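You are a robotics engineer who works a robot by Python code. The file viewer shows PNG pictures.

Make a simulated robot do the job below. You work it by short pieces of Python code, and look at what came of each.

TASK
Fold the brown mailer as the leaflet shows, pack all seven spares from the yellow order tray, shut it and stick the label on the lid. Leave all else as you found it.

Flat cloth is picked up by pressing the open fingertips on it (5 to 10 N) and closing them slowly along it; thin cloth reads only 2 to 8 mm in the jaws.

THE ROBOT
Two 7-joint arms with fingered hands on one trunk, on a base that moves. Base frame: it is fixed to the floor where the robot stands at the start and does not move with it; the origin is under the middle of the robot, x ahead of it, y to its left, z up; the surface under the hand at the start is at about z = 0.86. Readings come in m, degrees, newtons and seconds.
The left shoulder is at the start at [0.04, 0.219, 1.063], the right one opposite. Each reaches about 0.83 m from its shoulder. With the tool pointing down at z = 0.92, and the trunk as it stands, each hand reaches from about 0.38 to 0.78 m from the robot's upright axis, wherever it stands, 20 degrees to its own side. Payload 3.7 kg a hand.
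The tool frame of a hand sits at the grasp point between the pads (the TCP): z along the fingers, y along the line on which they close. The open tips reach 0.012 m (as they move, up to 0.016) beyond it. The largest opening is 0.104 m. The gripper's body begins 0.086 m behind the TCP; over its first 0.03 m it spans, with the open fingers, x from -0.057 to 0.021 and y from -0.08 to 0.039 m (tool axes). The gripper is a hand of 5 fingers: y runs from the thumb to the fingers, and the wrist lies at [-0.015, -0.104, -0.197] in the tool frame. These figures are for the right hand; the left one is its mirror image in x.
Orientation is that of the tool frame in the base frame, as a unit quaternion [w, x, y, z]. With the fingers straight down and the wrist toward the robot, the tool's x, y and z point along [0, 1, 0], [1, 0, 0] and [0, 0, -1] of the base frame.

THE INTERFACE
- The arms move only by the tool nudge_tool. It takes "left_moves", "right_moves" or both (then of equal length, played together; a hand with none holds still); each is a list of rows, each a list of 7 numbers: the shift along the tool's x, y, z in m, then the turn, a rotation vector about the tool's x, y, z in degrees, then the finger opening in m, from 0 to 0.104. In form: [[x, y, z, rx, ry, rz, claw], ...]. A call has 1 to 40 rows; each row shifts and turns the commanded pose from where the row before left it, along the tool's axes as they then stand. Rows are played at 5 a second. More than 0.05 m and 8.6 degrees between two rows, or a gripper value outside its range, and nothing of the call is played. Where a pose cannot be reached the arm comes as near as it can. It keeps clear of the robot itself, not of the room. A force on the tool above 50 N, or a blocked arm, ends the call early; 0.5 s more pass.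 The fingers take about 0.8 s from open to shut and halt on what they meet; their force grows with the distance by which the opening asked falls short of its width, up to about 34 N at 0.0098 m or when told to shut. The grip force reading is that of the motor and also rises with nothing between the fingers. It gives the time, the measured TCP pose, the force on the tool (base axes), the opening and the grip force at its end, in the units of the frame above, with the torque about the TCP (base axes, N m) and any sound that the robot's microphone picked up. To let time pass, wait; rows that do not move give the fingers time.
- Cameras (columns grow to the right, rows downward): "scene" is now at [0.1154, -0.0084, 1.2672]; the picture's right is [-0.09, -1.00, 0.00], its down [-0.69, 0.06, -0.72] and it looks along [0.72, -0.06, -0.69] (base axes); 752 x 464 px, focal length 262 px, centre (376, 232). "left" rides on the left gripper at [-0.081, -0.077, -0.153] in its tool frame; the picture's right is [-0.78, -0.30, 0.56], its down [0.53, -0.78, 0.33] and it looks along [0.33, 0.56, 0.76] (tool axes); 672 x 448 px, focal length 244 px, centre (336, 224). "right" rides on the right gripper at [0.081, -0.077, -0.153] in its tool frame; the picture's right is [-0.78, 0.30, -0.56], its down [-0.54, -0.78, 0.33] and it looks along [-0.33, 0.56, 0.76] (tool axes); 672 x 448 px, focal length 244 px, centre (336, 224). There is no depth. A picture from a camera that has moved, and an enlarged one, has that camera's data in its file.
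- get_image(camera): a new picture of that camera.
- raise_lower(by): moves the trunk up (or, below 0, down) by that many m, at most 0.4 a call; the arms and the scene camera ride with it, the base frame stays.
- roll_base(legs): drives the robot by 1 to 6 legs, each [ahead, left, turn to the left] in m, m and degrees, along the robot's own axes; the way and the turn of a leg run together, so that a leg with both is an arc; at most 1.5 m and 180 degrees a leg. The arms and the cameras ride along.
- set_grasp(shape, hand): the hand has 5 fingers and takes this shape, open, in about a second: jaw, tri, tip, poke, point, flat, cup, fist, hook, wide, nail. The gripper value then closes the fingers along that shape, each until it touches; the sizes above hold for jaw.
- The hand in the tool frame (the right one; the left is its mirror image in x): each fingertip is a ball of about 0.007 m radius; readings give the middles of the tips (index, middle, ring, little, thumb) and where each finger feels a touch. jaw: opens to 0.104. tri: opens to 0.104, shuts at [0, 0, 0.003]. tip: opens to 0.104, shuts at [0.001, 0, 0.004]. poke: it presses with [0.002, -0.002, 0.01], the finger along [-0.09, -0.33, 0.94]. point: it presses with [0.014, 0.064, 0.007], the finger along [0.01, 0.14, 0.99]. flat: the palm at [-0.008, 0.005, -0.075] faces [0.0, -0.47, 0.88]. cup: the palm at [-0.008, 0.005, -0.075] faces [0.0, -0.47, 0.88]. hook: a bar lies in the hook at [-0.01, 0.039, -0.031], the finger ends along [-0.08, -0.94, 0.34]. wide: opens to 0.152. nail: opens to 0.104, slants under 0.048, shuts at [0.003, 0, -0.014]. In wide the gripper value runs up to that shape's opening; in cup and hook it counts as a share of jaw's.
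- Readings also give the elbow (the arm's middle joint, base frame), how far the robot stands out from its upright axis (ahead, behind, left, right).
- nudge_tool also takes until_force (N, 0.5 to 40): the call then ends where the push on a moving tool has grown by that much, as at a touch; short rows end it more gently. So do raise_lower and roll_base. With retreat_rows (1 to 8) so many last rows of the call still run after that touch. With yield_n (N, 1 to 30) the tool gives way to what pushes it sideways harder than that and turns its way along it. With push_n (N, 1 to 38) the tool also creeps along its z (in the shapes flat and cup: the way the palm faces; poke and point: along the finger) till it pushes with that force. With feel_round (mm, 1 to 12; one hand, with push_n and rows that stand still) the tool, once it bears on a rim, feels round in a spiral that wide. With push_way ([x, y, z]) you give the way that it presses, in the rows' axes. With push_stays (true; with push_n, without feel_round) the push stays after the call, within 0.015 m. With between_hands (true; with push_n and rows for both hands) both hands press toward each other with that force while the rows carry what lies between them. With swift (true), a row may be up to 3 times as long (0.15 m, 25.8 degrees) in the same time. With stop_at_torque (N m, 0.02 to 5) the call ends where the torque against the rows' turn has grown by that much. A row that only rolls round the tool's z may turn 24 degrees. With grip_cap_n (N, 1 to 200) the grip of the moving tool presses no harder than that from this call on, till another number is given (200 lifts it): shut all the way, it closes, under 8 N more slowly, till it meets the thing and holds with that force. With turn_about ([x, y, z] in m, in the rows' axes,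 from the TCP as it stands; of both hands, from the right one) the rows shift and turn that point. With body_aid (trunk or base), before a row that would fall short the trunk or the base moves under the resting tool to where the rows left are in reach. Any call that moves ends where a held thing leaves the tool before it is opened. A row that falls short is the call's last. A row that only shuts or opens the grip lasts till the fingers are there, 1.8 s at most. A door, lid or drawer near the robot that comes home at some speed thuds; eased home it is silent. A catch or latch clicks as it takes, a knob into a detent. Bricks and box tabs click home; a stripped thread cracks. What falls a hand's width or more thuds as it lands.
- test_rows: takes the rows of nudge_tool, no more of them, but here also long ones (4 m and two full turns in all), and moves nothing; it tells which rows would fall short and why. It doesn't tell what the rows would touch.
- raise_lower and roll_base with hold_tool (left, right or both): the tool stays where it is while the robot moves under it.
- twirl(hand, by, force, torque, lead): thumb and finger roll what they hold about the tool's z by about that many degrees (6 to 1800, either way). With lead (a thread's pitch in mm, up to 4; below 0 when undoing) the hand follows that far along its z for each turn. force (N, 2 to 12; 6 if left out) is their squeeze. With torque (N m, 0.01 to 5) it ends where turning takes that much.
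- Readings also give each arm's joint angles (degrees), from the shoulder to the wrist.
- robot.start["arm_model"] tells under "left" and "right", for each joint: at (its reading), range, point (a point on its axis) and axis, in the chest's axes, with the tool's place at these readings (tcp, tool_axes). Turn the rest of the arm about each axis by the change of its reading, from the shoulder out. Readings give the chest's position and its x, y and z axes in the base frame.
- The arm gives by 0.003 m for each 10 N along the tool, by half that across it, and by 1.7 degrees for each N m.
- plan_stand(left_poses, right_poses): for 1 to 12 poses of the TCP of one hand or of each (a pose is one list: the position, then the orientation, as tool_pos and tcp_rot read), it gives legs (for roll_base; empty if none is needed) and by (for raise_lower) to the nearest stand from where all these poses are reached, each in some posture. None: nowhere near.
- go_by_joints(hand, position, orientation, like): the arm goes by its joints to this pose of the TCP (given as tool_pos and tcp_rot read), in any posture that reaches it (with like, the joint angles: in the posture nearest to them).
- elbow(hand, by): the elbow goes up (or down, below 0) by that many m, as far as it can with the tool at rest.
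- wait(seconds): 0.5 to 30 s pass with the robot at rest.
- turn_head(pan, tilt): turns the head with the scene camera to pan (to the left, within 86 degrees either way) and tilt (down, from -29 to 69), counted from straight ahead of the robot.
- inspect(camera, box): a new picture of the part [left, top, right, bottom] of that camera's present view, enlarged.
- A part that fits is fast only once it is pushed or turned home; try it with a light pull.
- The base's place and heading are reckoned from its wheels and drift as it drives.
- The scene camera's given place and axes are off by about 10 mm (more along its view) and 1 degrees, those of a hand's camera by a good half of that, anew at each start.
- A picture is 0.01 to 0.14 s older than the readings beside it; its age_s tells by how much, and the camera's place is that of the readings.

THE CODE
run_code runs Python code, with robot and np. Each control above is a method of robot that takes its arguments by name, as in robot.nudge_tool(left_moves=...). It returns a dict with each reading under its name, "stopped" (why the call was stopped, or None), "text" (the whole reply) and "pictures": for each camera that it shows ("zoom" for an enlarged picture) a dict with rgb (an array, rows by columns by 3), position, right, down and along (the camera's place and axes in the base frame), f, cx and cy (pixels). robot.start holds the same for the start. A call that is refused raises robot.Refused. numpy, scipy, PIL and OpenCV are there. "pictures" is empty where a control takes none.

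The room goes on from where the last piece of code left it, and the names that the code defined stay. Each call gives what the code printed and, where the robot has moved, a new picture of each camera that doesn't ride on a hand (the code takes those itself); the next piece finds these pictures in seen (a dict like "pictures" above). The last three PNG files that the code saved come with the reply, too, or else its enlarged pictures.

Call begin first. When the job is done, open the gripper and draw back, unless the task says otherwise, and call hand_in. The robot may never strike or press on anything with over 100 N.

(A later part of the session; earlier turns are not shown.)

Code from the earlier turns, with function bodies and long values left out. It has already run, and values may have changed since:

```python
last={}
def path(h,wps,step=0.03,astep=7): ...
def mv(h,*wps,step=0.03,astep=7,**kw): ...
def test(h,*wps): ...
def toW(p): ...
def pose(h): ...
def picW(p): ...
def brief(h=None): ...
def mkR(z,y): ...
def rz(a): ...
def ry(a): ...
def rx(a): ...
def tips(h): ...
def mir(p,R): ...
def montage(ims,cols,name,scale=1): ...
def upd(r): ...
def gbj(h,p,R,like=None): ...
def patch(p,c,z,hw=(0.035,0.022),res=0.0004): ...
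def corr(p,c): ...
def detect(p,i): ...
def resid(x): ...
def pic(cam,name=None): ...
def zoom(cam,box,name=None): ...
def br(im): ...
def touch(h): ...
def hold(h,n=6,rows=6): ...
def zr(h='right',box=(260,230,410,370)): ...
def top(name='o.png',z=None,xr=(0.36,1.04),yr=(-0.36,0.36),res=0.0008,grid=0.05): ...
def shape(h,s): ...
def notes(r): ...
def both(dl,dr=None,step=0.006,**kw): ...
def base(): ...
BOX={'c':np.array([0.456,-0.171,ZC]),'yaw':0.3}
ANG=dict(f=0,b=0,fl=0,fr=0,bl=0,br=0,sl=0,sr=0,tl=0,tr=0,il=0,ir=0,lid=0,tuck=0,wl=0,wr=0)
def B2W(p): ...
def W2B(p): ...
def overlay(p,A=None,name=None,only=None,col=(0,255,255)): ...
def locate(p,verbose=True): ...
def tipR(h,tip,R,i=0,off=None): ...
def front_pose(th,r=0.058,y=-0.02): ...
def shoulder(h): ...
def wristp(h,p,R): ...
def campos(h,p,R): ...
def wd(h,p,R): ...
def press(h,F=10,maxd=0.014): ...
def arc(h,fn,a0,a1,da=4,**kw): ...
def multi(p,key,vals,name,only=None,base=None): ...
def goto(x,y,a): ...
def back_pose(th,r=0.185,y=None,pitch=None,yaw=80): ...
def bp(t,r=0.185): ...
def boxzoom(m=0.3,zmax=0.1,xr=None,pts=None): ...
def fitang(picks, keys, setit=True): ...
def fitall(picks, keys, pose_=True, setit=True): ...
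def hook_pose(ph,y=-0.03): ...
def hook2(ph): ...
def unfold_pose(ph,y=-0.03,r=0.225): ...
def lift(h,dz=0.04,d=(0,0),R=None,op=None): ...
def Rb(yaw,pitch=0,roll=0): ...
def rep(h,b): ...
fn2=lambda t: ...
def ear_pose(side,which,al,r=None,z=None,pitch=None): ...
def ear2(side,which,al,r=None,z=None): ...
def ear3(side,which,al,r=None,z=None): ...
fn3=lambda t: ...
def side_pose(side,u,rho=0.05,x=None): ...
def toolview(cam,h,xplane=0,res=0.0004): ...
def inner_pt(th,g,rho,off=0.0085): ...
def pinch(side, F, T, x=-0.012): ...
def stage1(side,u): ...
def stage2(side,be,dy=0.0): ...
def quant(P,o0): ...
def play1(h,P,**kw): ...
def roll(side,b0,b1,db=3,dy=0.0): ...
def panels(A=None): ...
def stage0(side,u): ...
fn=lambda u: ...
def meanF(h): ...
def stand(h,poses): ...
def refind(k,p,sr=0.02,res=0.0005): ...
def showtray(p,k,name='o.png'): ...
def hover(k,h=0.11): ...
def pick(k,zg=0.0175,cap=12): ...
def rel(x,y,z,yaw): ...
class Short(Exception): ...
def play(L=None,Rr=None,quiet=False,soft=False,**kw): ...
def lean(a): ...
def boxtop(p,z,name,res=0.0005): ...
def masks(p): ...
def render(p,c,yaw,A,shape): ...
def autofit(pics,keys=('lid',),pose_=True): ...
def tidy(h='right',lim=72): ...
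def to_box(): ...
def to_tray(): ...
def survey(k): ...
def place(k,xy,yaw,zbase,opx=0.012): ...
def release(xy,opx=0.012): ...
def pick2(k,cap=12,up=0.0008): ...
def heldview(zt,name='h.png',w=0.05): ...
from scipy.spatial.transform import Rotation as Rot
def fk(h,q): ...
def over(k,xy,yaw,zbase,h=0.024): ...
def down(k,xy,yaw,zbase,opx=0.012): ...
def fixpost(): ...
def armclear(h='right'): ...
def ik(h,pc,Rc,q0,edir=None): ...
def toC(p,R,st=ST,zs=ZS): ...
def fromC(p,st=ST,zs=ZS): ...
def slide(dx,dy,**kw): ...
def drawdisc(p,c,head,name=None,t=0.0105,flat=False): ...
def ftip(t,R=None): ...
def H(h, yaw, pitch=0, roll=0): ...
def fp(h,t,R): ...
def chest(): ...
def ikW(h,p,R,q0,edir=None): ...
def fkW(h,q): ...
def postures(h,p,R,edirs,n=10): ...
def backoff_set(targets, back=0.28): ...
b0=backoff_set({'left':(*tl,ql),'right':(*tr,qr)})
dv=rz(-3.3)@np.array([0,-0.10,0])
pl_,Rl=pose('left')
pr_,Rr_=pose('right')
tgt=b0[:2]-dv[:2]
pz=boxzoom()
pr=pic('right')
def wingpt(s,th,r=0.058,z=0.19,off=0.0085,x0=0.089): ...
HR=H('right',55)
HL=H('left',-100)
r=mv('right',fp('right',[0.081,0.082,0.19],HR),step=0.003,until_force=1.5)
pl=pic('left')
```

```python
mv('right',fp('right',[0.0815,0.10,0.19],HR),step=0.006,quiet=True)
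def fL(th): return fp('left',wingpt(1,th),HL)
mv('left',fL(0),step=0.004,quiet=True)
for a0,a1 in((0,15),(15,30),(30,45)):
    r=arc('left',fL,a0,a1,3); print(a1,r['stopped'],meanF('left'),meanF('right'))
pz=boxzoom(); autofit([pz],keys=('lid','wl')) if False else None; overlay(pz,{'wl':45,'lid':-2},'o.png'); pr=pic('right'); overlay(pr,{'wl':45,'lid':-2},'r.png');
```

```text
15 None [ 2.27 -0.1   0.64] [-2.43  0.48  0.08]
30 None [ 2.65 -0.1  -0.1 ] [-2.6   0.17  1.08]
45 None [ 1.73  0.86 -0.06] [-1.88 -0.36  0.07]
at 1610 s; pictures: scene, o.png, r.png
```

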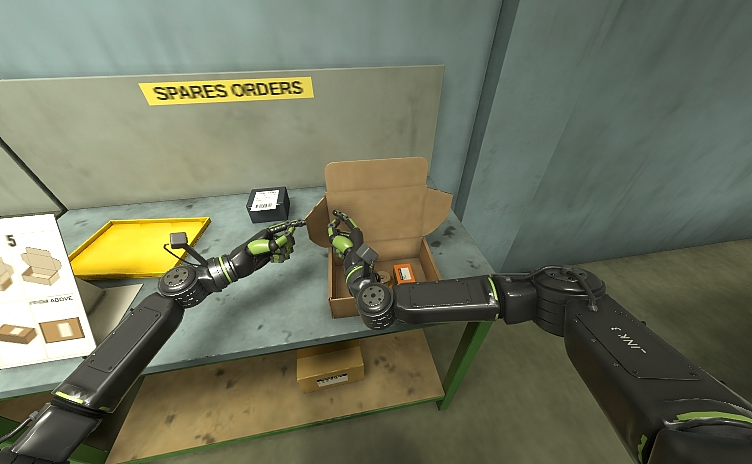

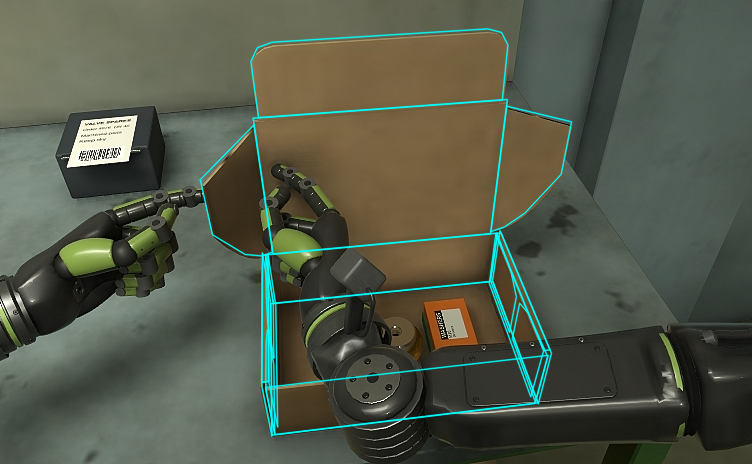

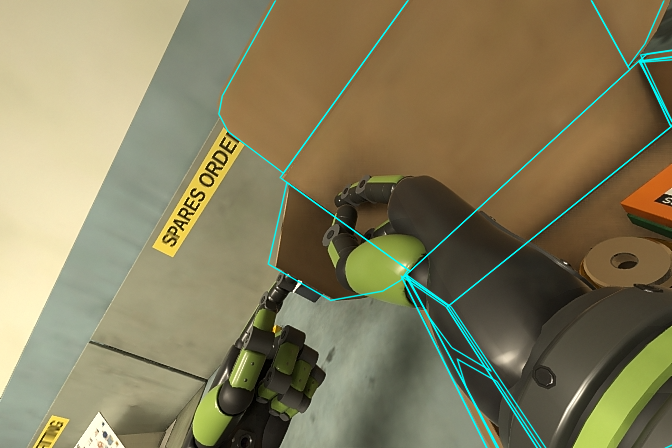

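```python
mv('right',fp('right',[0.080,0.055,0.19],HR),step=0.008,quiet=True)
for a0,a1 in((45,70),(70,90),(90,112)):
    r=arc('left',fL,a0,a1,3); print(a1,r['stopped'],meanF('left'),meanF('right'),np.round(last['left_joint angles']))
pz=boxzoom(); overlay(pz,{'wl':112,'lid':-2},'o.png')
r=arc('left',fL,112,60,5); mv('left',fp('left',[0.04,0.25,0.19],HL),step=0.015); upd(robot.wait(seconds=0.5))
pz=boxzoom(); multi(pz,'wl',[70,80,90],'o2.png');
```

```text
70 None [ 1.78  1.69 -0.15] [-1.77  0.8   0.14] [ 35.  40. -38.  89. 132. -35.  10.]
90 None [0.94 1.56 0.37] [-0.59  0.2  -0.14] [ 35.  39. -41.  92. 129. -32.  13.]
112 None [0.03 1.63 0.33] [ 0.07  0.15 -0.18] [ 36.  37. -43.  92. 127. -30.  14.]
left p [0.5054 0.2431 1.0388] z [-0.24 -0.97 -0.01] y [ 0.97 -0.24  0.  ] F [0.5 0.5 1. ] op 0.096 gf 0.1 J [ 31  46 -29  81 138 -51   5]
at 1627 s; pictures: scene, o.png, o2.png
```

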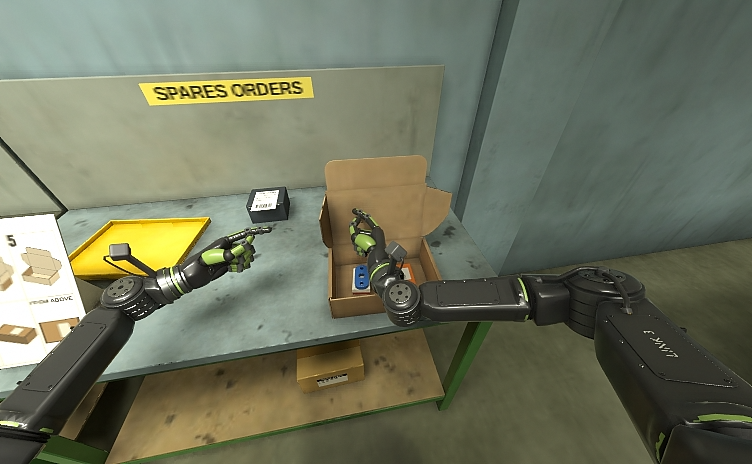

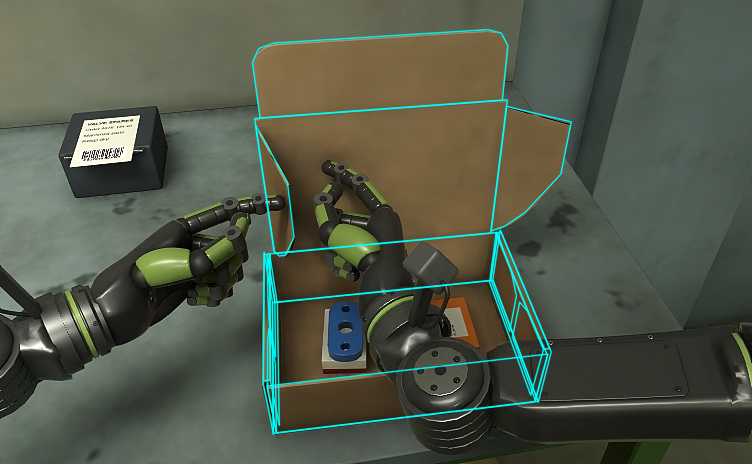

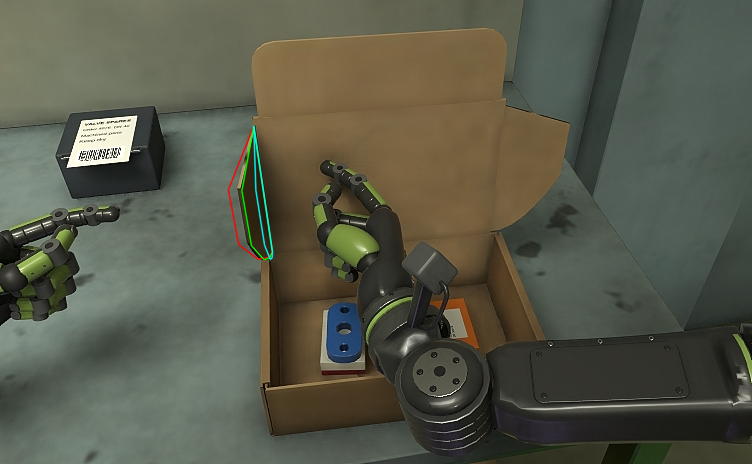

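```python
ANG['wl']=77
mv('right',fp('right',[0.03,0.04,0.195],HR),step=0.015,quiet=True)
r=upd(robot.roll_base(legs=[[-0.28,0,0]])); notes(r); print(base(),r['stopped'])
bo=W2B([*base()[:2],0]); print(bo)
# target stand in the box frame
def standB(x,y):
    w=B2W([x,y,0]); goto(w[0],w[1],BOX['yaw'])
standB(-0.83,-0.08)
HL=H('left',-55); HR=H('right',100)
sh=np.array([-0.28,0,0])
gbj('right',*fp('right',np.array([0.07,-0.27,0.19])+sh,HR),like=[38,43,-31,71,139,-56,3])
gbj('left',*fp('left',np.array([-0.02,-0.04,0.20])+sh,HL),like=[62,35,-95,122,144,72,7]); print(W2B(toW(last['left_elbow'])))
```

```text
[-0.3145  0.1149 -3.3   ] None
[-0.8345  0.0787 -0.8635]
base [-0.3227 -0.0436 -4.    ] None
right p [ 0.2214 -0.2806  1.0396] z [-0.1   0.99 -0.  ] y [0.99 0.1  0.  ] F [-0.8  0.  -0.2] op 0.0963 gf 0.1 J [ 36  43 -28  72 138 -56   4]
left p [ 0.1558 -0.0738  1.0496] z [ 0.52 -0.86  0.  ] y [ 0.86  0.52 -0.  ] F [ 0.7 -0.   0.7] op 0.096 gf 0.0 J [ 57  37 -93 126 145  72   3]
[-0.5703  0.3173  0.1956]
at 1641 s; pictures: scene
```

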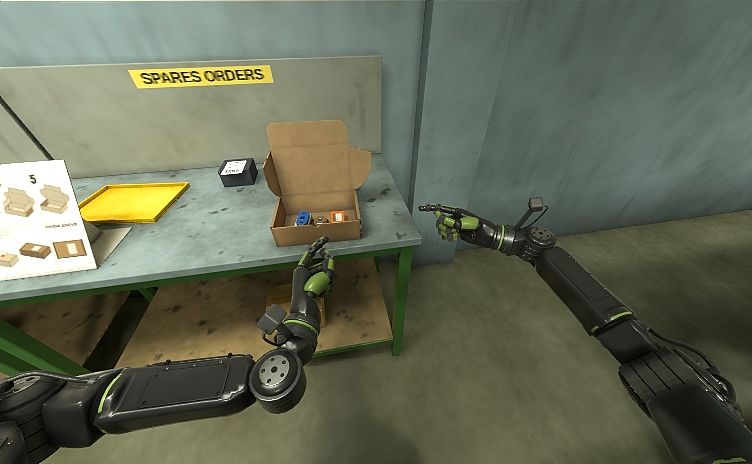

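```python
r=upd(robot.roll_base(legs=[[0.275,0,0]])); notes(r); print(base(),r['stopped'])
upd(robot.turn_head(pan=8,tilt=40)); pz=boxzoom(); autofit([pz]); print([W2B(tips(h)[0]) for h in('left','right')])
HL=H('left',-55); HR=H('right',100)
mv('left',fp('left',[0.06,-0.095,0.19],HL),step=0.015,quiet=True); r=mv('left',fp('left',[0.0815,-0.10,0.19],HL),step=0.003,until_force=1.5); print(W2B(tips('left')[0]),touch('left'))
mv('right',fp('right',[0.106,-0.26,0.19],HR),fp('right',[0.106,-0.178,0.19],HR),step=0.01,until_force=2); upd(robot.wait(seconds=0.5)); print(W2B(tips('right')[0]),touch('right'))
pr=pic('right'); overlay(pr,None,'r.png'); pz=boxzoom(); overlay(pz,None,'o.png');
```

```text
[-0.0545 -0.0629 -3.8   ] None
fit [ 0.5104 -0.0188] -3.82 {'lid': -2.6}
[array([-0.0259, -0.043 ,  0.2006]), array([ 0.0634, -0.2709,  0.1898])]
left p [ 0.5309 -0.1585  1.0402] z [ 0.52 -0.86  0.  ] y [ 0.86  0.52 -0.  ] F [-0.8 -0.1 -0.3] op 0.096 gf 0.0 J [ 61  23 -89 100 149  60   6]
[ 0.0802 -0.1029  0.1911] None
right p [ 0.5408 -0.2071  1.0388] z [-0.11  0.99  0.  ] y [ 0.99  0.11 -0.  ] F [-0.6 -1.   1.1] op 0.0963 gf 0.1 J [ 43  32 -35  68 131 -49   6]
[ 0.1054 -0.1759  0.1896] None
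at 1654 s; pictures: scene, r.png, o.png
```

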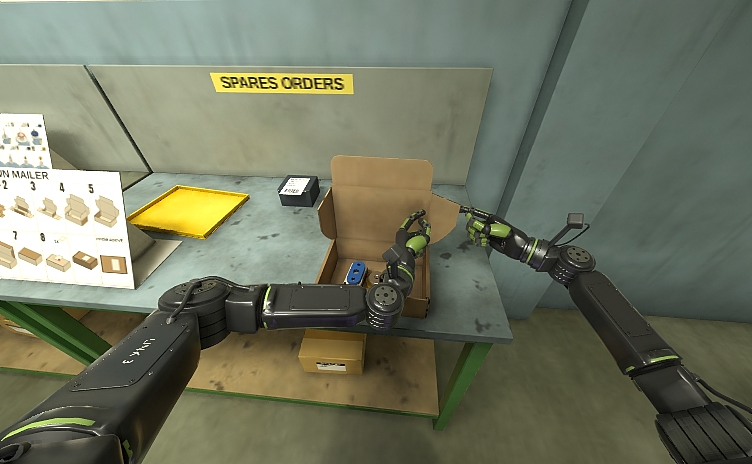

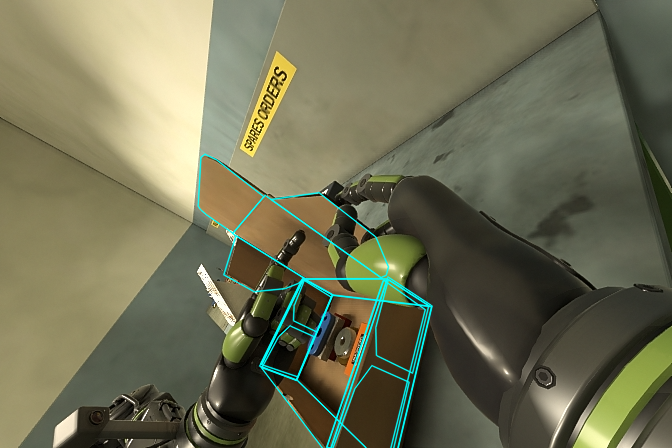

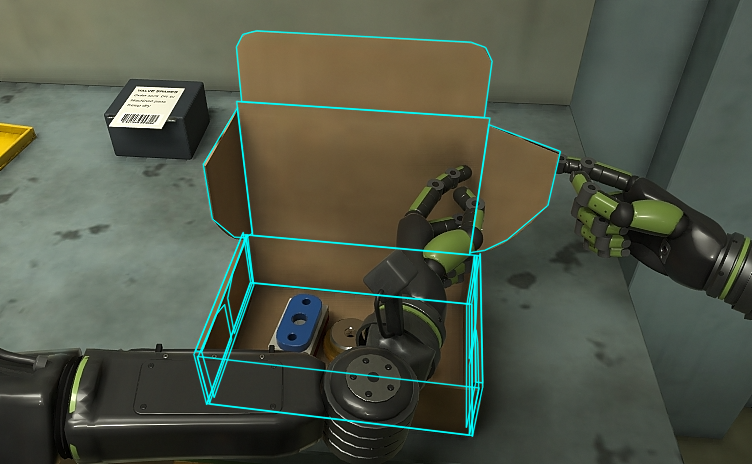

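```python
def fR(th): return fp('right',wingpt(-1,th),HR)
mv('right',fR(0),step=0.004,quiet=True); okk=True
for a0,a1 in((0,20),(20,45)):
    r=arc('right',fR,a0,a1,3); f=meanF('right'); print(a1,r['stopped'],f,meanF('left')); okk=okk and np.linalg.norm(f)<5
if okk:
    mv('left',fp('left',[0.080,-0.055,0.19],HL),step=0.008,quiet=True)
    for a0,a1 in((45,80),(80,112)):
        r=arc('right',fR,a0,a1,3); print(a1,r['stopped'],meanF('right'),meanF('left'),np.round(last['right_joint angles']))
    pz=boxzoom(); overlay(pz,{'wr':112},'o.png')
    r=arc('right',fR,112,60,5); mv('right',fp('right',[0.04,-0.25,0.19],HR),step=0.015); upd(robot.wait(seconds=0.5))
pz=boxzoom(); multi(pz,'wr',[70,80,90],'o2.png');
```

```text
20 None [ 2.79 -0.11 -0.02] [-2.98  0.1   0.06]
45 None [ 2.38 -0.65  0.62] [-2.22 -0.74  0.27]
80 None [ 0.88 -1.93 -0.39] [-0.6  -0.36 -0.05] [ 33.  40. -37.  92. 128. -34.  14.]
112 None [ 0.05 -1.76  0.22] [ 0.2  -0.11  0.29] [ 35.  37. -41.  93. 124. -30.  17.]
right p [ 0.4666 -0.2778  1.0392] z [-0.1   0.99 -0.  ] y [0.99 0.1  0.  ] F [ 0.5 -0.3  1.5] op 0.0001 gf 0.1 J [ 29  45 -26  82 137 -51   6]
at 1677 s; pictures: scene, o.png, o2.png
```

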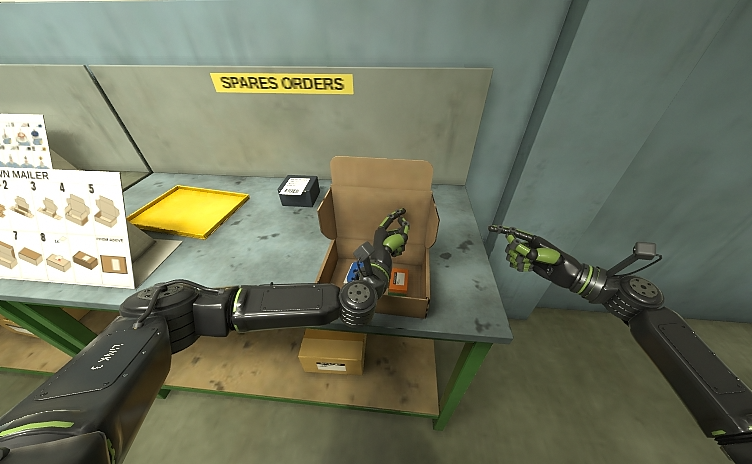

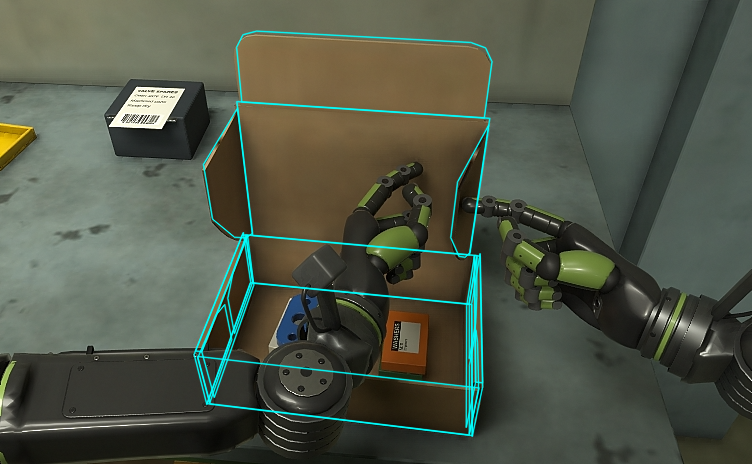

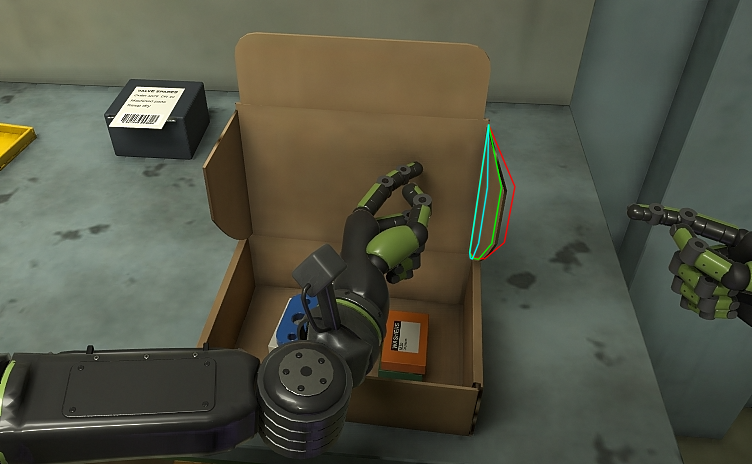

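```python
ANG['wr']=77; pz=boxzoom(); autofit([pz]); 
def tuckpt(ph,r=0.058,y=-0.02,off=0.0085,x0=0.091,z0=0.2425):
    t=np.radians(ph); return np.array([x0-r*np.sin(t)+off*np.cos(t),y,z0+r*np.cos(t)+off*np.sin(t)])
RT=Rb(25,0)
wps=[fp('right',[0.04,-0.26,0.28],H('right',90,25)),fp('right',[0.08,-0.22,0.35],Rb(45,20)),fp('right',[0.115,-0.12,0.35],RT),fp('right',[0.115,-0.02,0.35],RT),fp('right',[0.112,-0.02,0.30],RT)]
print([round(wd('right',*w),3) for w in wps]); test('right',*wps,fp('right',tuckpt(60),RT),fp('right',tuckpt(106),RT))
print(Rot.from_matrix(wps[0][1].T@wps[1][1]).magnitude()*57.3)
```

```text
fit [ 0.5102 -0.0196] -3.18 {'lid': -1.9}
[np.float64(0.419), np.float64(0.491), np.float64(0.539), np.float64(0.562), np.float64(0.543)]
every row is in reach
right fingertips at the last pose, as now bent (base frame): [[0.563, -0.085, 1.098], [0.517, -0.143, 1.156], [0.523, -0.156, 1.161], [0.529, -0.167, 1.165], [0.534, -0.1, 1.125]]
73.15891749656586
at 1677 s; pictures: scene, 1664_zoom.png
```

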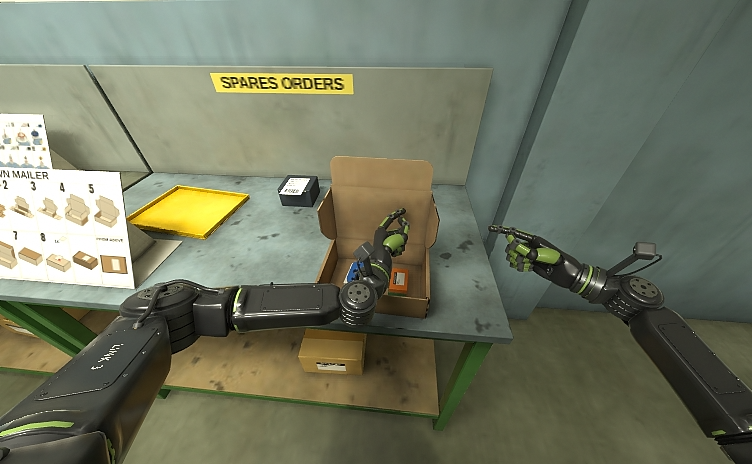

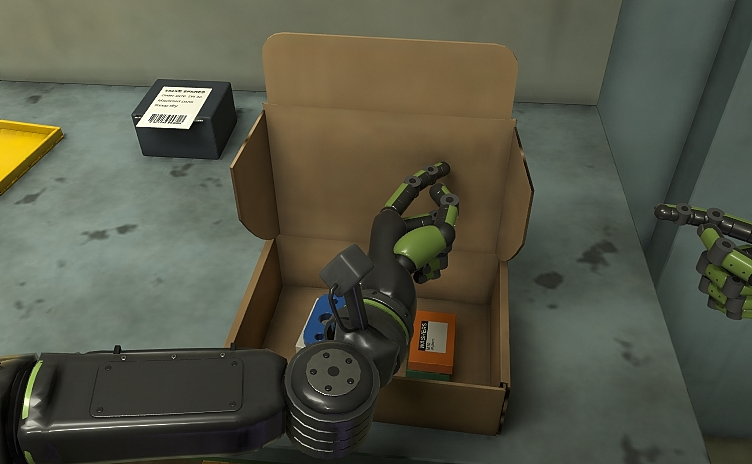

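```python
mv('left',fp('left',[0.074,-0.05,0.195],HL),fp('left',[0.075,-0.02,0.231],HL),fp('left',[0.083,-0.02,0.231],HL),step=0.008); print(W2B(tips('left')[0]))
mv('right',*wps[:4],step=0.025,astep=6); r=mv('right',fp('right',[0.111,-0.02,0.303],RT),step=0.006,until_force=2); upd(robot.wait(seconds=0.5)); print(W2B(tips('right')[0]),touch('right'))
pr=pic('right'); overlay(pr,None,'r.png'); pl=pic('left'); overlay(pl,None,'l.png');
```

```text
left p [ 0.5366 -0.079   1.0809] z [ 0.51 -0.86 -0.  ] y [ 0.86  0.51 -0.  ] F [ 1.2 -0.2 -0.4] op 0.0959 gf 0.0 J [ 66  38 -87 110 155  54   6]
[ 0.0819 -0.0222  0.2317]
right p [ 0.5691 -0.0815  1.2131] z [ 0.01 -0.   -1.  ] y [0.93 0.37 0.  ] F [0.5 0.1 1.1] op 0.0001 gf 0.0 J [103   5 -67  55  71 -83  23]
right p [ 0.5647 -0.0829  1.1664] z [-0. -0. -1.] y [ 0.93  0.37 -0.  ] F [ 0.7  0.9 -0.1] op 0.0001 gf 0.0 J [ 97   9 -69  64  68 -80  28]
[ 0.1092 -0.0209  0.3029] None
at 1689 s; pictures: scene, r.png, l.png
```

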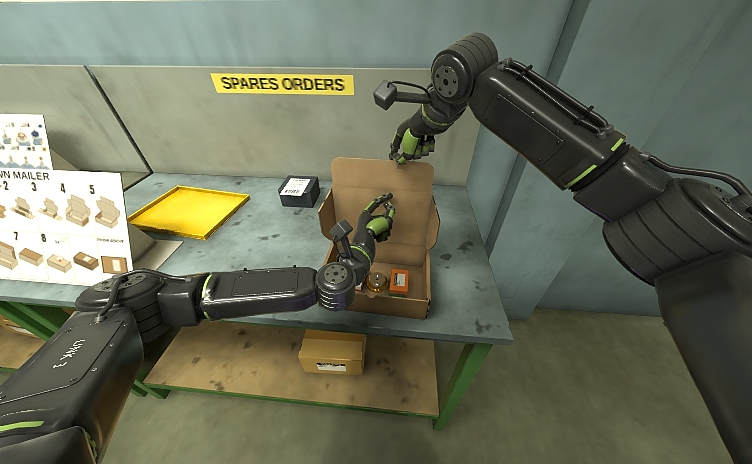

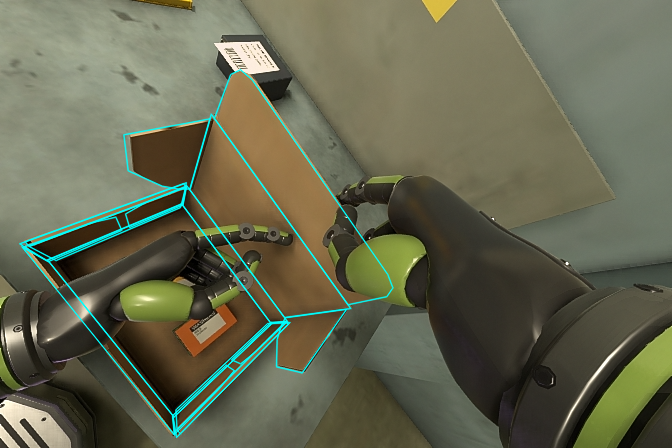

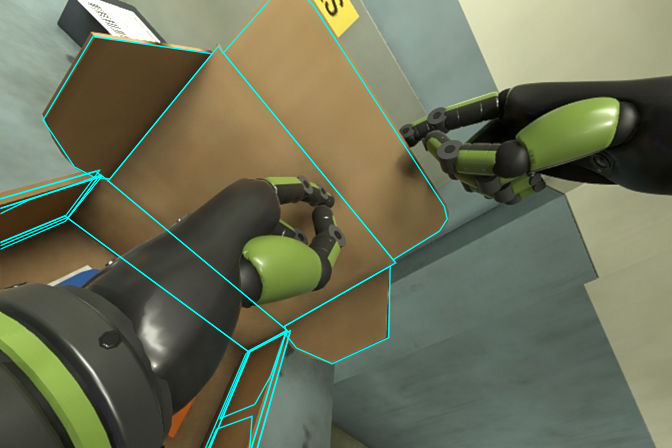

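```python
def fT(ph): return fp('right',tuckpt(ph),RT)
mv('right',fT(0),step=0.004,quiet=True)
for a0,a1 in((0,15),(15,30),(30,50),(50,70)):
    r=arc('right',fT,a0,a1,3); f=meanF('right'); print(a1,r['stopped'],f,meanF('left'))
    if np.linalg.norm(f)>8: break
pr=pic('right'); overlay(pr,{'tuck':a1+2},'r.png'); pz=boxzoom(); overlay(pz,{'tuck':a1+2},'o.png');
```

```text
15 None [ 3.13 -0.3   0.13] [-5.33  0.94  0.35]
30 None [5.56 0.62 0.28] [-7.56  0.73  0.07]
50 None [ 4.68 -0.27  1.85] [-6.47  0.24 -0.39]
70 None [ 3.55 -0.01  3.15] [-5.23 -0.32  0.15]
at 1702 s; pictures: scene, r.png, o.png
```

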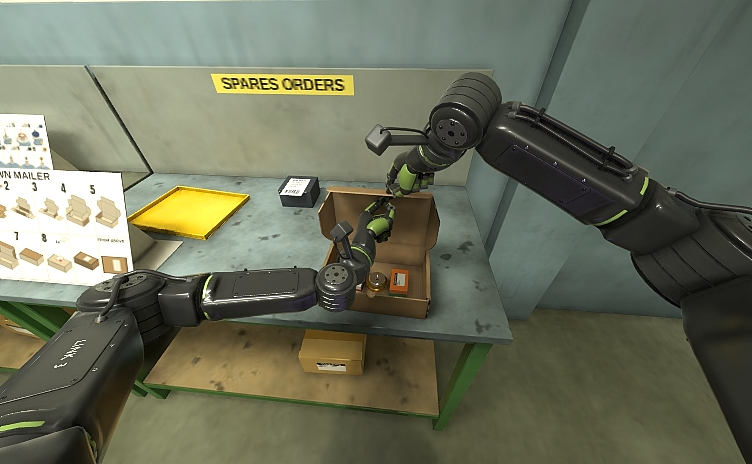

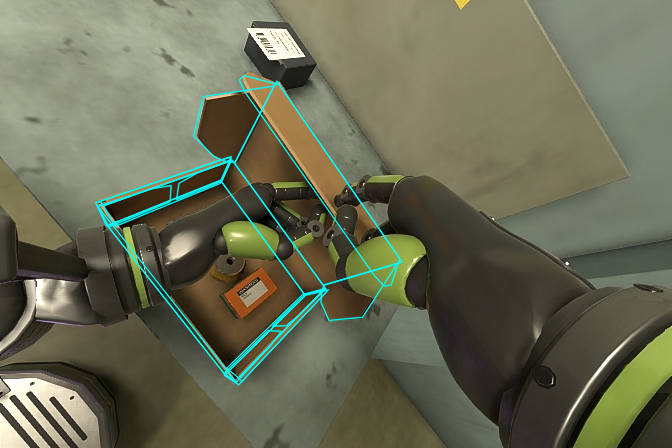

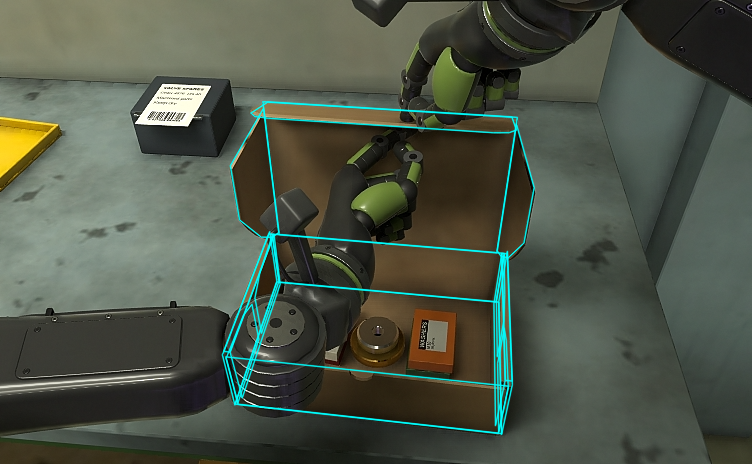

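```python
mv('right',fp('right',tuckpt(70,r=0.055),RT),step=0.002,quiet=True); print(meanF('right'),meanF('left'))
mv('left',fp('left',[0.082,-0.02,0.192],HL),step=0.006,quiet=True); print(meanF('right'),meanF('left'))
def fT(ph): return fp('right',tuckpt(ph,r=0.055),RT)
for a0,a1 in((70,88),(88,105)):
    r=arc('right',fT,a0,a1,3); f=meanF('right'); print(a1,r['stopped'],f,meanF('left'),W2B(tips('right')[0]))
    if np.linalg.norm(f)>8: break
pr=pic('right'); multi(pr,'tuck',[97,107,117],'r.png'); pz=boxzoom(); overlay(pz,{'tuck':a1+2},'o.png'); pl=pic('left'); multi(pl,'tuck',[97,107,117],'l.png');
```

```text
[ 2.21 -0.41  3.11] [-2.08 -0.03  0.31]
[ 0.92 -0.03  2.7 ] [-2.39  0.85 -0.27]
88 None [0.83 1.21 3.38] [-1.95 -0.09  0.75] [ 0.034  -0.0217  0.2529]
105 None [0.84 0.84 3.88] [-2.06 -0.37 -0.19] [ 0.0305 -0.0231  0.2329]
at 1713 s; pictures: scene, r.png, o.png, l.png
```

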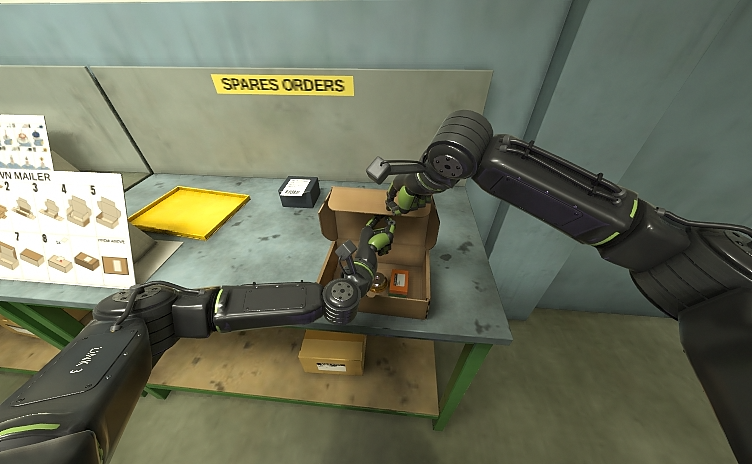

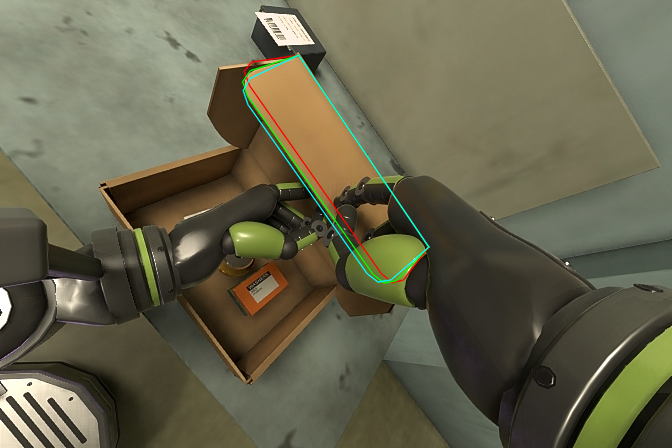

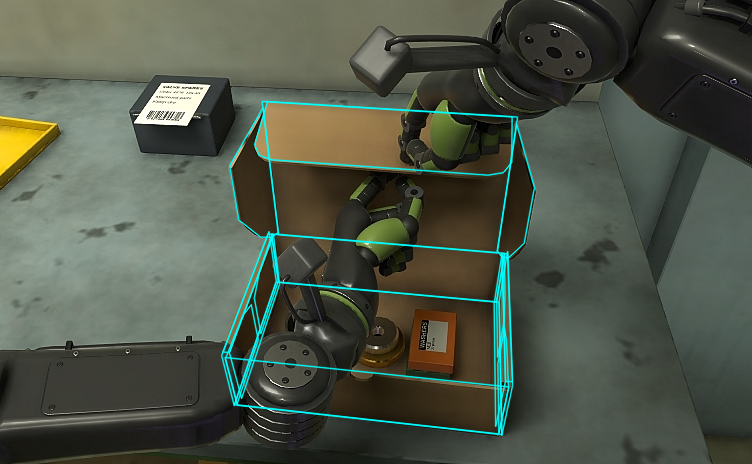

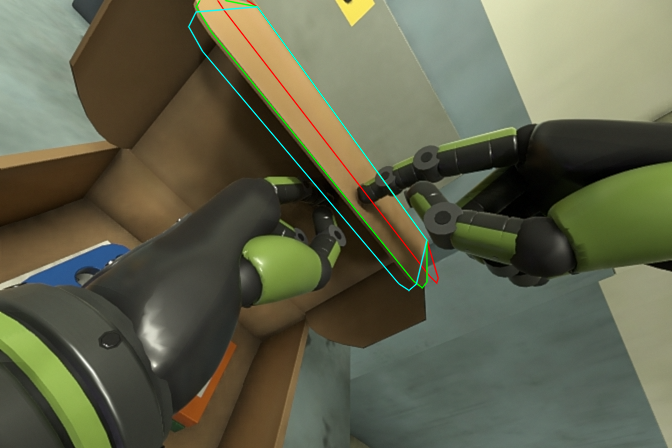

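```python
r=arc('right',fT,105,62,5); mv('right',fp('right',[0.03,-0.03,0.32],RT),fp('right',[-0.02,-0.22,0.33],RT),step=0.02)
mv('left',fp('left',[0.05,-0.01,0.185],HL),fp('left',[-0.03,0.0,0.185],HL),step=0.015); upd(robot.wait(seconds=0.5))
ANG['tuck']=75; pz=boxzoom(); pr=pic('right'); pl=pic('left'); multi(pr,'tuck',[65,75,85],'r.png'); multi(pl,'tuck',[65,75,85],'l.png'); overlay(pz,None,'o.png');
```

```text
right p [ 0.4213 -0.2743  1.1915] z [ 0.  0. -1.] y [0.93 0.37 0.  ] F [-0.   0.3  0.2] op 0.0962 gf 0.0 J [ 92  49 -57 106  82 -91  30]
left p [ 0.4234 -0.0532  1.0336] z [ 0.52 -0.86 -0.01] y [0.86 0.52 0.  ] F [0.5 0.6 0.6] op 0.0962 gf 0.2 J [ 53  45 -92 127 139  66   7]
at 1722 s; pictures: scene, r.png, l.png, o.png
```

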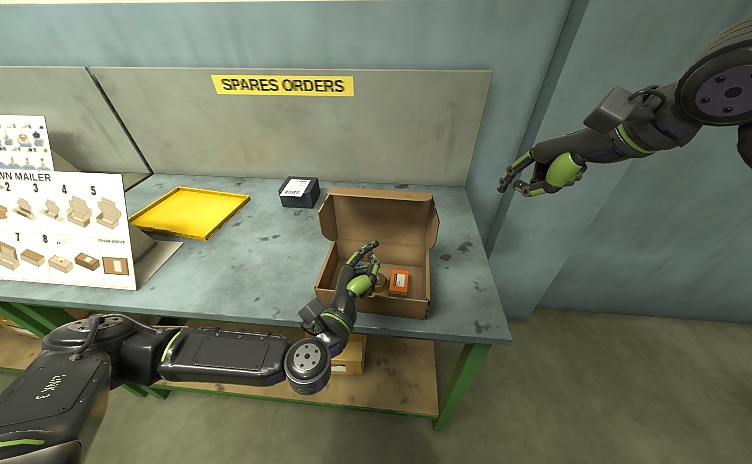

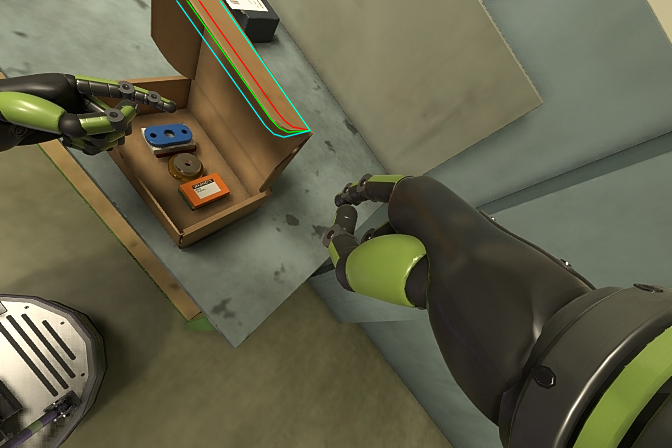

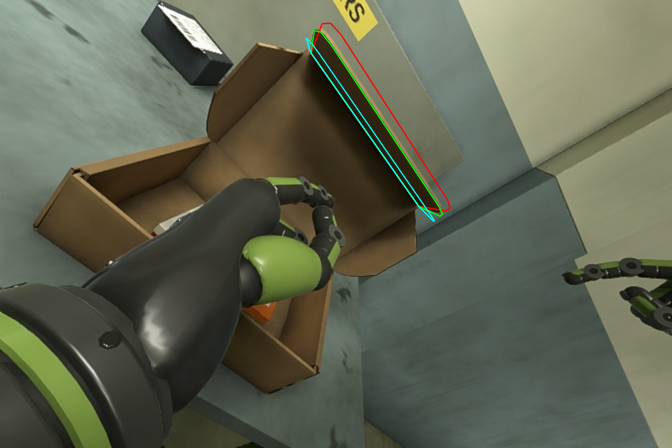

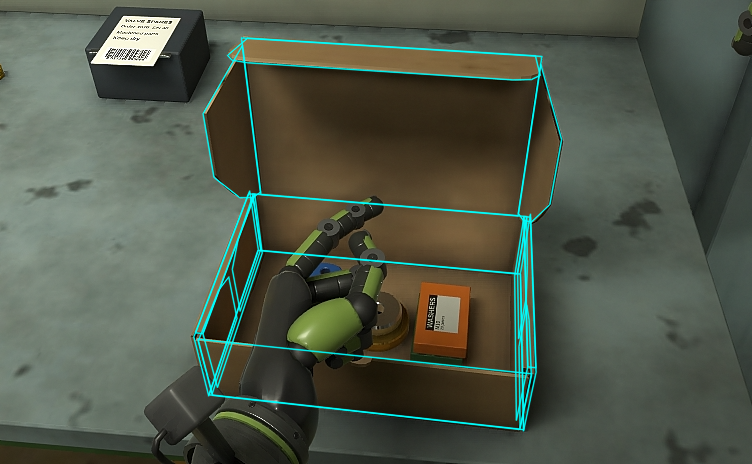

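```python
ANG['tuck']=73
def lidpt(al,s,r,y):
    a=np.radians(al); return np.array([0.085,y,0.077])+s*np.array([-np.sin(a),0,np.cos(a)])+r*np.array([-np.cos(a),0,-np.sin(a)])
def corner_pose(h,al,out=0.0,gap=0.0,s=0.13,th=97,rT=0.05,yF=0.09):
    sg=1 if h=='left' else -1; t=np.radians(th-90)
    T=lidpt(al,s,rT*np.cos(t)+0.0105*np.sin(t),sg*(0.12-rT*np.sin(t)+0.0105*np.cos(t)+out)); F=lidpt(al,s,-0.0085-gap,sg*(yF+out))
    y=F-T; d=np.linalg.norm(y); y/=d; es=lidpt(al,1,0,0)-lidpt(al,0,0,0); x=-sg*es; z=np.cross(x,y)
    R=rz(BOX['yaw'])@np.stack([x,y,z],1); return B2W((F+T)/2)-R[:,2]*0.0035,R,d-0.014
mv('left',fp('left',[-0.05,0.02,0.19],HL),quiet=True)
r=upd(robot.roll_base(legs=[[-0.26,0,0]])); standB(-0.82,0.0)
sh=rz(BOX['yaw'])@np.array([-0.29,0,0])
for h in('left','right'):
    q=[44,32,-37,67,133,-60,6]; sg=1 if h=='left' else -1
    for al,out in((-2,0.08),(-2,0),(20,0),(40,0),(58,0),(58,0.08)):
        p,R,op=corner_pose(h,al,out); q,e=ikW(h,p+sh,R,q,(0,sg,-0.5)); print(h,al,out,np.round(q),round(e,2),round(op,3),'elbow',np.round(W2B(fkW(h,q)[2][3]-sh),2),'wrist',np.round(W2B(wristp(h,p,R)),2))
```

```text
base [-0.3101  0.0241 -3.3   ] None
left -2 0.08 [  71.   20.  -19.    8.  113. -100.   -9.] 0.81 0.055 elbow [-0.2   0.32  0.27] wrist [0.08 0.41 0.19]
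left -2 0 [ 68.  24. -61.  29. 155. -81.  -7.] 0.0 0.055 elbow [-0.21  0.33  0.24] wrist [0.08 0.33 0.19]
left 20 0 [ 59.  34. -58.  53. 156. -71. -26.] 0.0 0.055 elbow [-0.25  0.38  0.22] wrist [0.04 0.33 0.18]
left 40 0 [ 52.  39. -56.  63. 158. -68. -48.] 0.0 0.055 elbow [-0.28  0.4   0.2 ] wrist [0.   0.33 0.16]
left 58 0 [ 47.  40. -56.  66. 160. -69. -70.] 0.0 0.055 elbow [-0.3   0.41  0.19] wrist [-0.02  0.33  0.13]
left 58 0.08 [ 48.  44. -53.  56. 161. -82. -70.] 0.0 0.055 elbow [-0.3   0.42  0.2 ] wrist [-0.02  0.41  0.13]
right -2 0.08 [ 74.  21. -71.   8. 163. -97. -12.] 0.54 0.055 elbow [-0.2  -0.32  0.27] wrist [ 0.08 -0.41  0.19]
right -2 0 [ 67.  24. -61.  31. 154. -79.  -6.] 0.0 0.055 elbow [-0.21 -0.34  0.24] wrist [ 0.08 -0.33  0.19]
right 20 0 [ 59.  34. -58.  54. 156. -70. -26.] 0.0 0.055 elbow [-0.25 -0.39  0.21] wrist [ 0.04 -0.33  0.18]
right 40 0 [ 52.  39. -56.  64. 158. -67. -48.] 0.0 0.055 elbow [-0.28 -0.41  0.2 ] wrist [ 0.   -0.33  0.16]
right 58 0 [ 48.  40. -56.  67. 160. -68. -70.] 0.0 0.055 elbow [-0.3  -0.41  0.18] wrist [-0.02 -0.33  0.13]
right 58 0.08 [ 48.  44. -53.  58. 161. -81. -70.] 0.0 0.055 elbow [-0.3  -0.43  0.19] wrist [-0.02 -0.41  0.13]
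at 1727 s; pictures: scene
```

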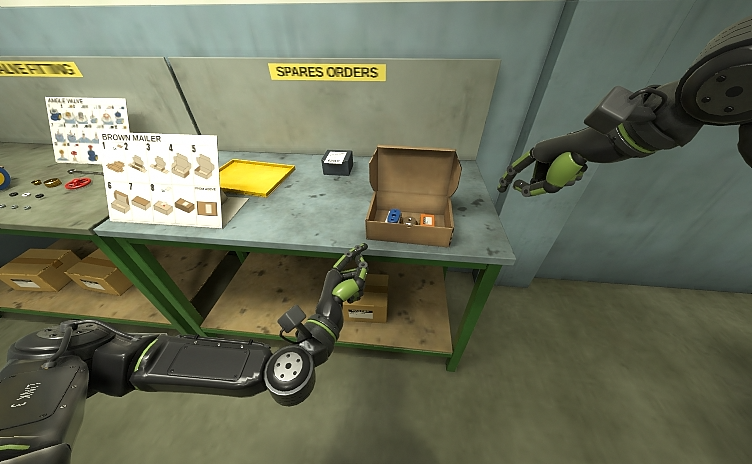

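```python
sh=rz(BOX['yaw'])@np.array([-0.38,0,0])
h='left'; q=[44,32,-37,67,133,-60,6]; sg=1
for al,out in((-2,0.07),(-2,0),(20,0),(40,0),(58,0),(58,0.08)):
    p,R,op=corner_pose(h,al,out); q,e=ikW(h,p+sh,R,q,(0,sg,-1.0)); print(h,al,out,np.round(q),round(e,2),'elbow',np.round(W2B(fkW(h,q)[2][3]-sh),2))
    if out==0.07: q_start=q.copy()
print(last['stands out'])
```

```text
left -2 0.07 [ 42.  38. -26.  65. 134. -80.   9.] 0.0 elbow [-0.21  0.4   0.17]
left -2 0 [ 42.  35. -31.  72. 132. -70.  12.] 0.0 elbow [-0.21  0.39  0.16]
left 20 0 [ 33.  38. -26.  84. 134. -67. -10.] 0.0 elbow [-0.25  0.4   0.14]
left 40 0 [ 25.  40. -24.  90. 136. -66. -33.] 0.0 elbow [-0.28  0.41  0.13]
left 58 0 [ 20.  40. -24.  91. 139. -67. -56.] 0.0 elbow [-0.3   0.41  0.12]
left 58 0.08 [ 17.  43. -14.  83. 141. -80. -56.] 0.0 elbow [-0.31  0.43  0.13]
[0.547, 0.309, 0.512, 0.524]
at 1727 s; pictures: none, as the robot has not moved
```

```python
shape('left','tri'); shape('right','tri')
for h in('right','left'):
    p,R,op=corner_pose(h,-2,0.11,gap=0.004); gbj(h,p+sh,R,like=[42,40,-24,60,135,-85,9]); print(W2B(toW(last[h+'_elbow'])-sh))
pl_,Rl=pose('left'); pr_,Rr_=pose('right'); play(L=[(pl_,Rl,0.06)]*2,Rr=[(pr_,Rr_,0.06)]*2,quiet=True)
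r=upd(robot.roll_base(legs=[[0.20,0,0]])); notes(r); print(base(),r['stopped'])
upd(robot.turn_head(pan=0,tilt=42)); pz=boxzoom(); autofit([pz]); print([W2B(tips(h)[[0,4]]) for h in('left','right')],W2B([*base()[:2],0]))
```

```text
left tri 0.0957 [[-0.0076, 0.0586, 0.0029], [0.0091, 0.0546, 0.0044], [0.026, -0.0094, -0.0576], [0.0375, -0.0093, -0.0627], [-0.0015, -0.0547, 0.0029]]
right tri 0.0975 [[0.0086, 0.0569, 0.0029], [-0.0098, 0.0555, 0.0043], [-0.0253, -0.0076, -0.0586], [-0.0359, -0.0089, -0.0624], [0.0002, -0.0559, 0.0027]]
right p [ 0.1907 -0.223   1.0717] z [-0.43  0.9   0.01] y [ 0.9   0.43 -0.03] F [ 0.7 -0.7 -0.6] op 0.1028 gf 0.1 J [ 51  49 -48  62 154 -76  -1]
[-0.2219 -0.4536  0.2185]
left p [0.2147 0.2169 1.0711] z [-0.53 -0.85  0.02] y [ 0.85 -0.53 -0.04] F [-0.1 -0.7  0.6] op 0.1019 gf 0.0 J [ 43  41 -25  61 135 -84   8]
[-0.221   0.4191  0.1792]
[-0.1079  0.0111 -3.3   ] None
fit [ 0.5136 -0.0177] -4.11 {'lid': -1.7}
[array([[-0.0817,  0.1951,  0.2137],
       [-0.148 ,  0.2307,  0.2089]]), array([[-0.0769, -0.2024,  0.2144],
       [-0.1415, -0.2395,  0.2082]])] [-0.6219 -0.0157 -0.8635]
at 1741 s; pictures: scene, 1729_zoom.png
```

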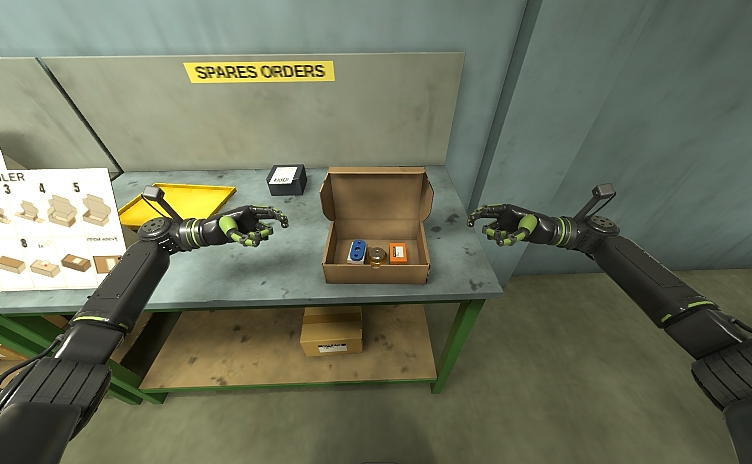

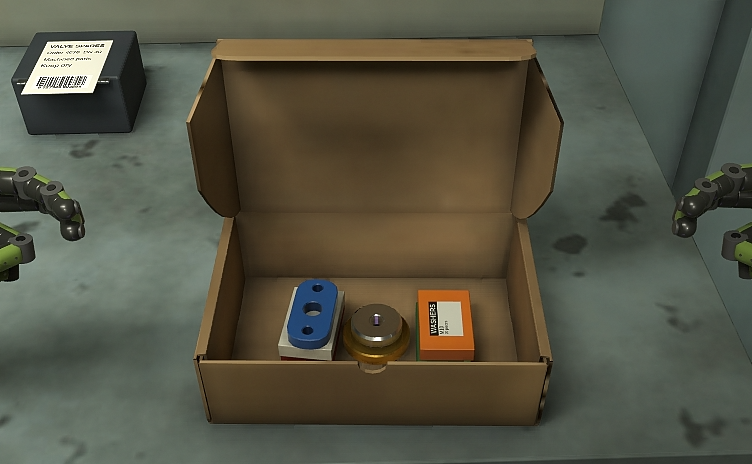

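```python
r=upd(robot.elbow(hand='right',by=-0.04))
r=upd(robot.roll_base(legs=[[0.17,0,0]])); notes(r); print(base(),r['stopped'])
upd(robot.turn_head(pan=0,tilt=45)); pz=boxzoom(); autofit([pz]); 
def both_to(al,out=0,gap=0,step=0.008,**kw):
    k={a:kw.pop(a) for a in('s','th','rT','yF') if a in kw}
    return play(L=path('left',[corner_pose('left',al,out,gap,**k)],step),Rr=path('right',[corner_pose('right',al,out,gap,**k)],step),**kw)
both_to(-2,0.08,0.005,step=0.012); both_to(-2,0.045,0.005); upd(robot.wait(seconds=0.5)); print([W2B(tips(h)[[0,1,4]]) for h in('left','right')])
pl=pic('left'); pr=pic('right'); pz=boxzoom(); overlay(pl,None,'l.png'); overlay(pr,None,'r.png'); overlay(pz,None,'o.png');
```

```text
[ 0.0593  0.0019 -3.2   ] None
fit [ 0.5139 -0.0187] -3.78 {'lid': -1.4}
left p [0.5992 0.1666 1.0717] z [-0.53 -0.85  0.02] y [ 0.85 -0.53 -0.03] F [-0.   0.4 -0.4] op 0.06 gf 0.1 J [ 45  37 -26  60 133 -81   8]
right p [ 0.5718 -0.2146  1.0707] z [-0.42  0.91  0.02] y [ 0.91  0.42 -0.03] F [-0.1 -0.9 -1. ] op 0.0596 gf 0.0 J [ 44  39 -28  64 136 -78   8]
left p [0.5947 0.1325 1.07  ] z [-0.52 -0.85  0.02] y [ 0.85 -0.52 -0.03] F [-0.4  0.5 -0.1] op 0.06 gf 0.0 J [ 43  35 -26  66 131 -76  10]
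right p [ 0.5778 -0.1775  1.0697] z [-0.41  0.91  0.02] y [ 0.91  0.41 -0.03] F [-0.1 -0.4 -0.4] op 0.0596 gf 0.0 J [ 43  37 -29  68 133 -72  10]
[array([[0.1025, 0.1354, 0.2142],
       [0.1016, 0.1354, 0.1961],
       [0.0366, 0.1716, 0.2073]]), array([[ 0.1049, -0.134 ,  0.2145],
       [ 0.1037, -0.1332,  0.1965],
       [ 0.0405, -0.1692,  0.2081]])]
at 1748 s; pictures: scene, l.png, r.png, o.png
```

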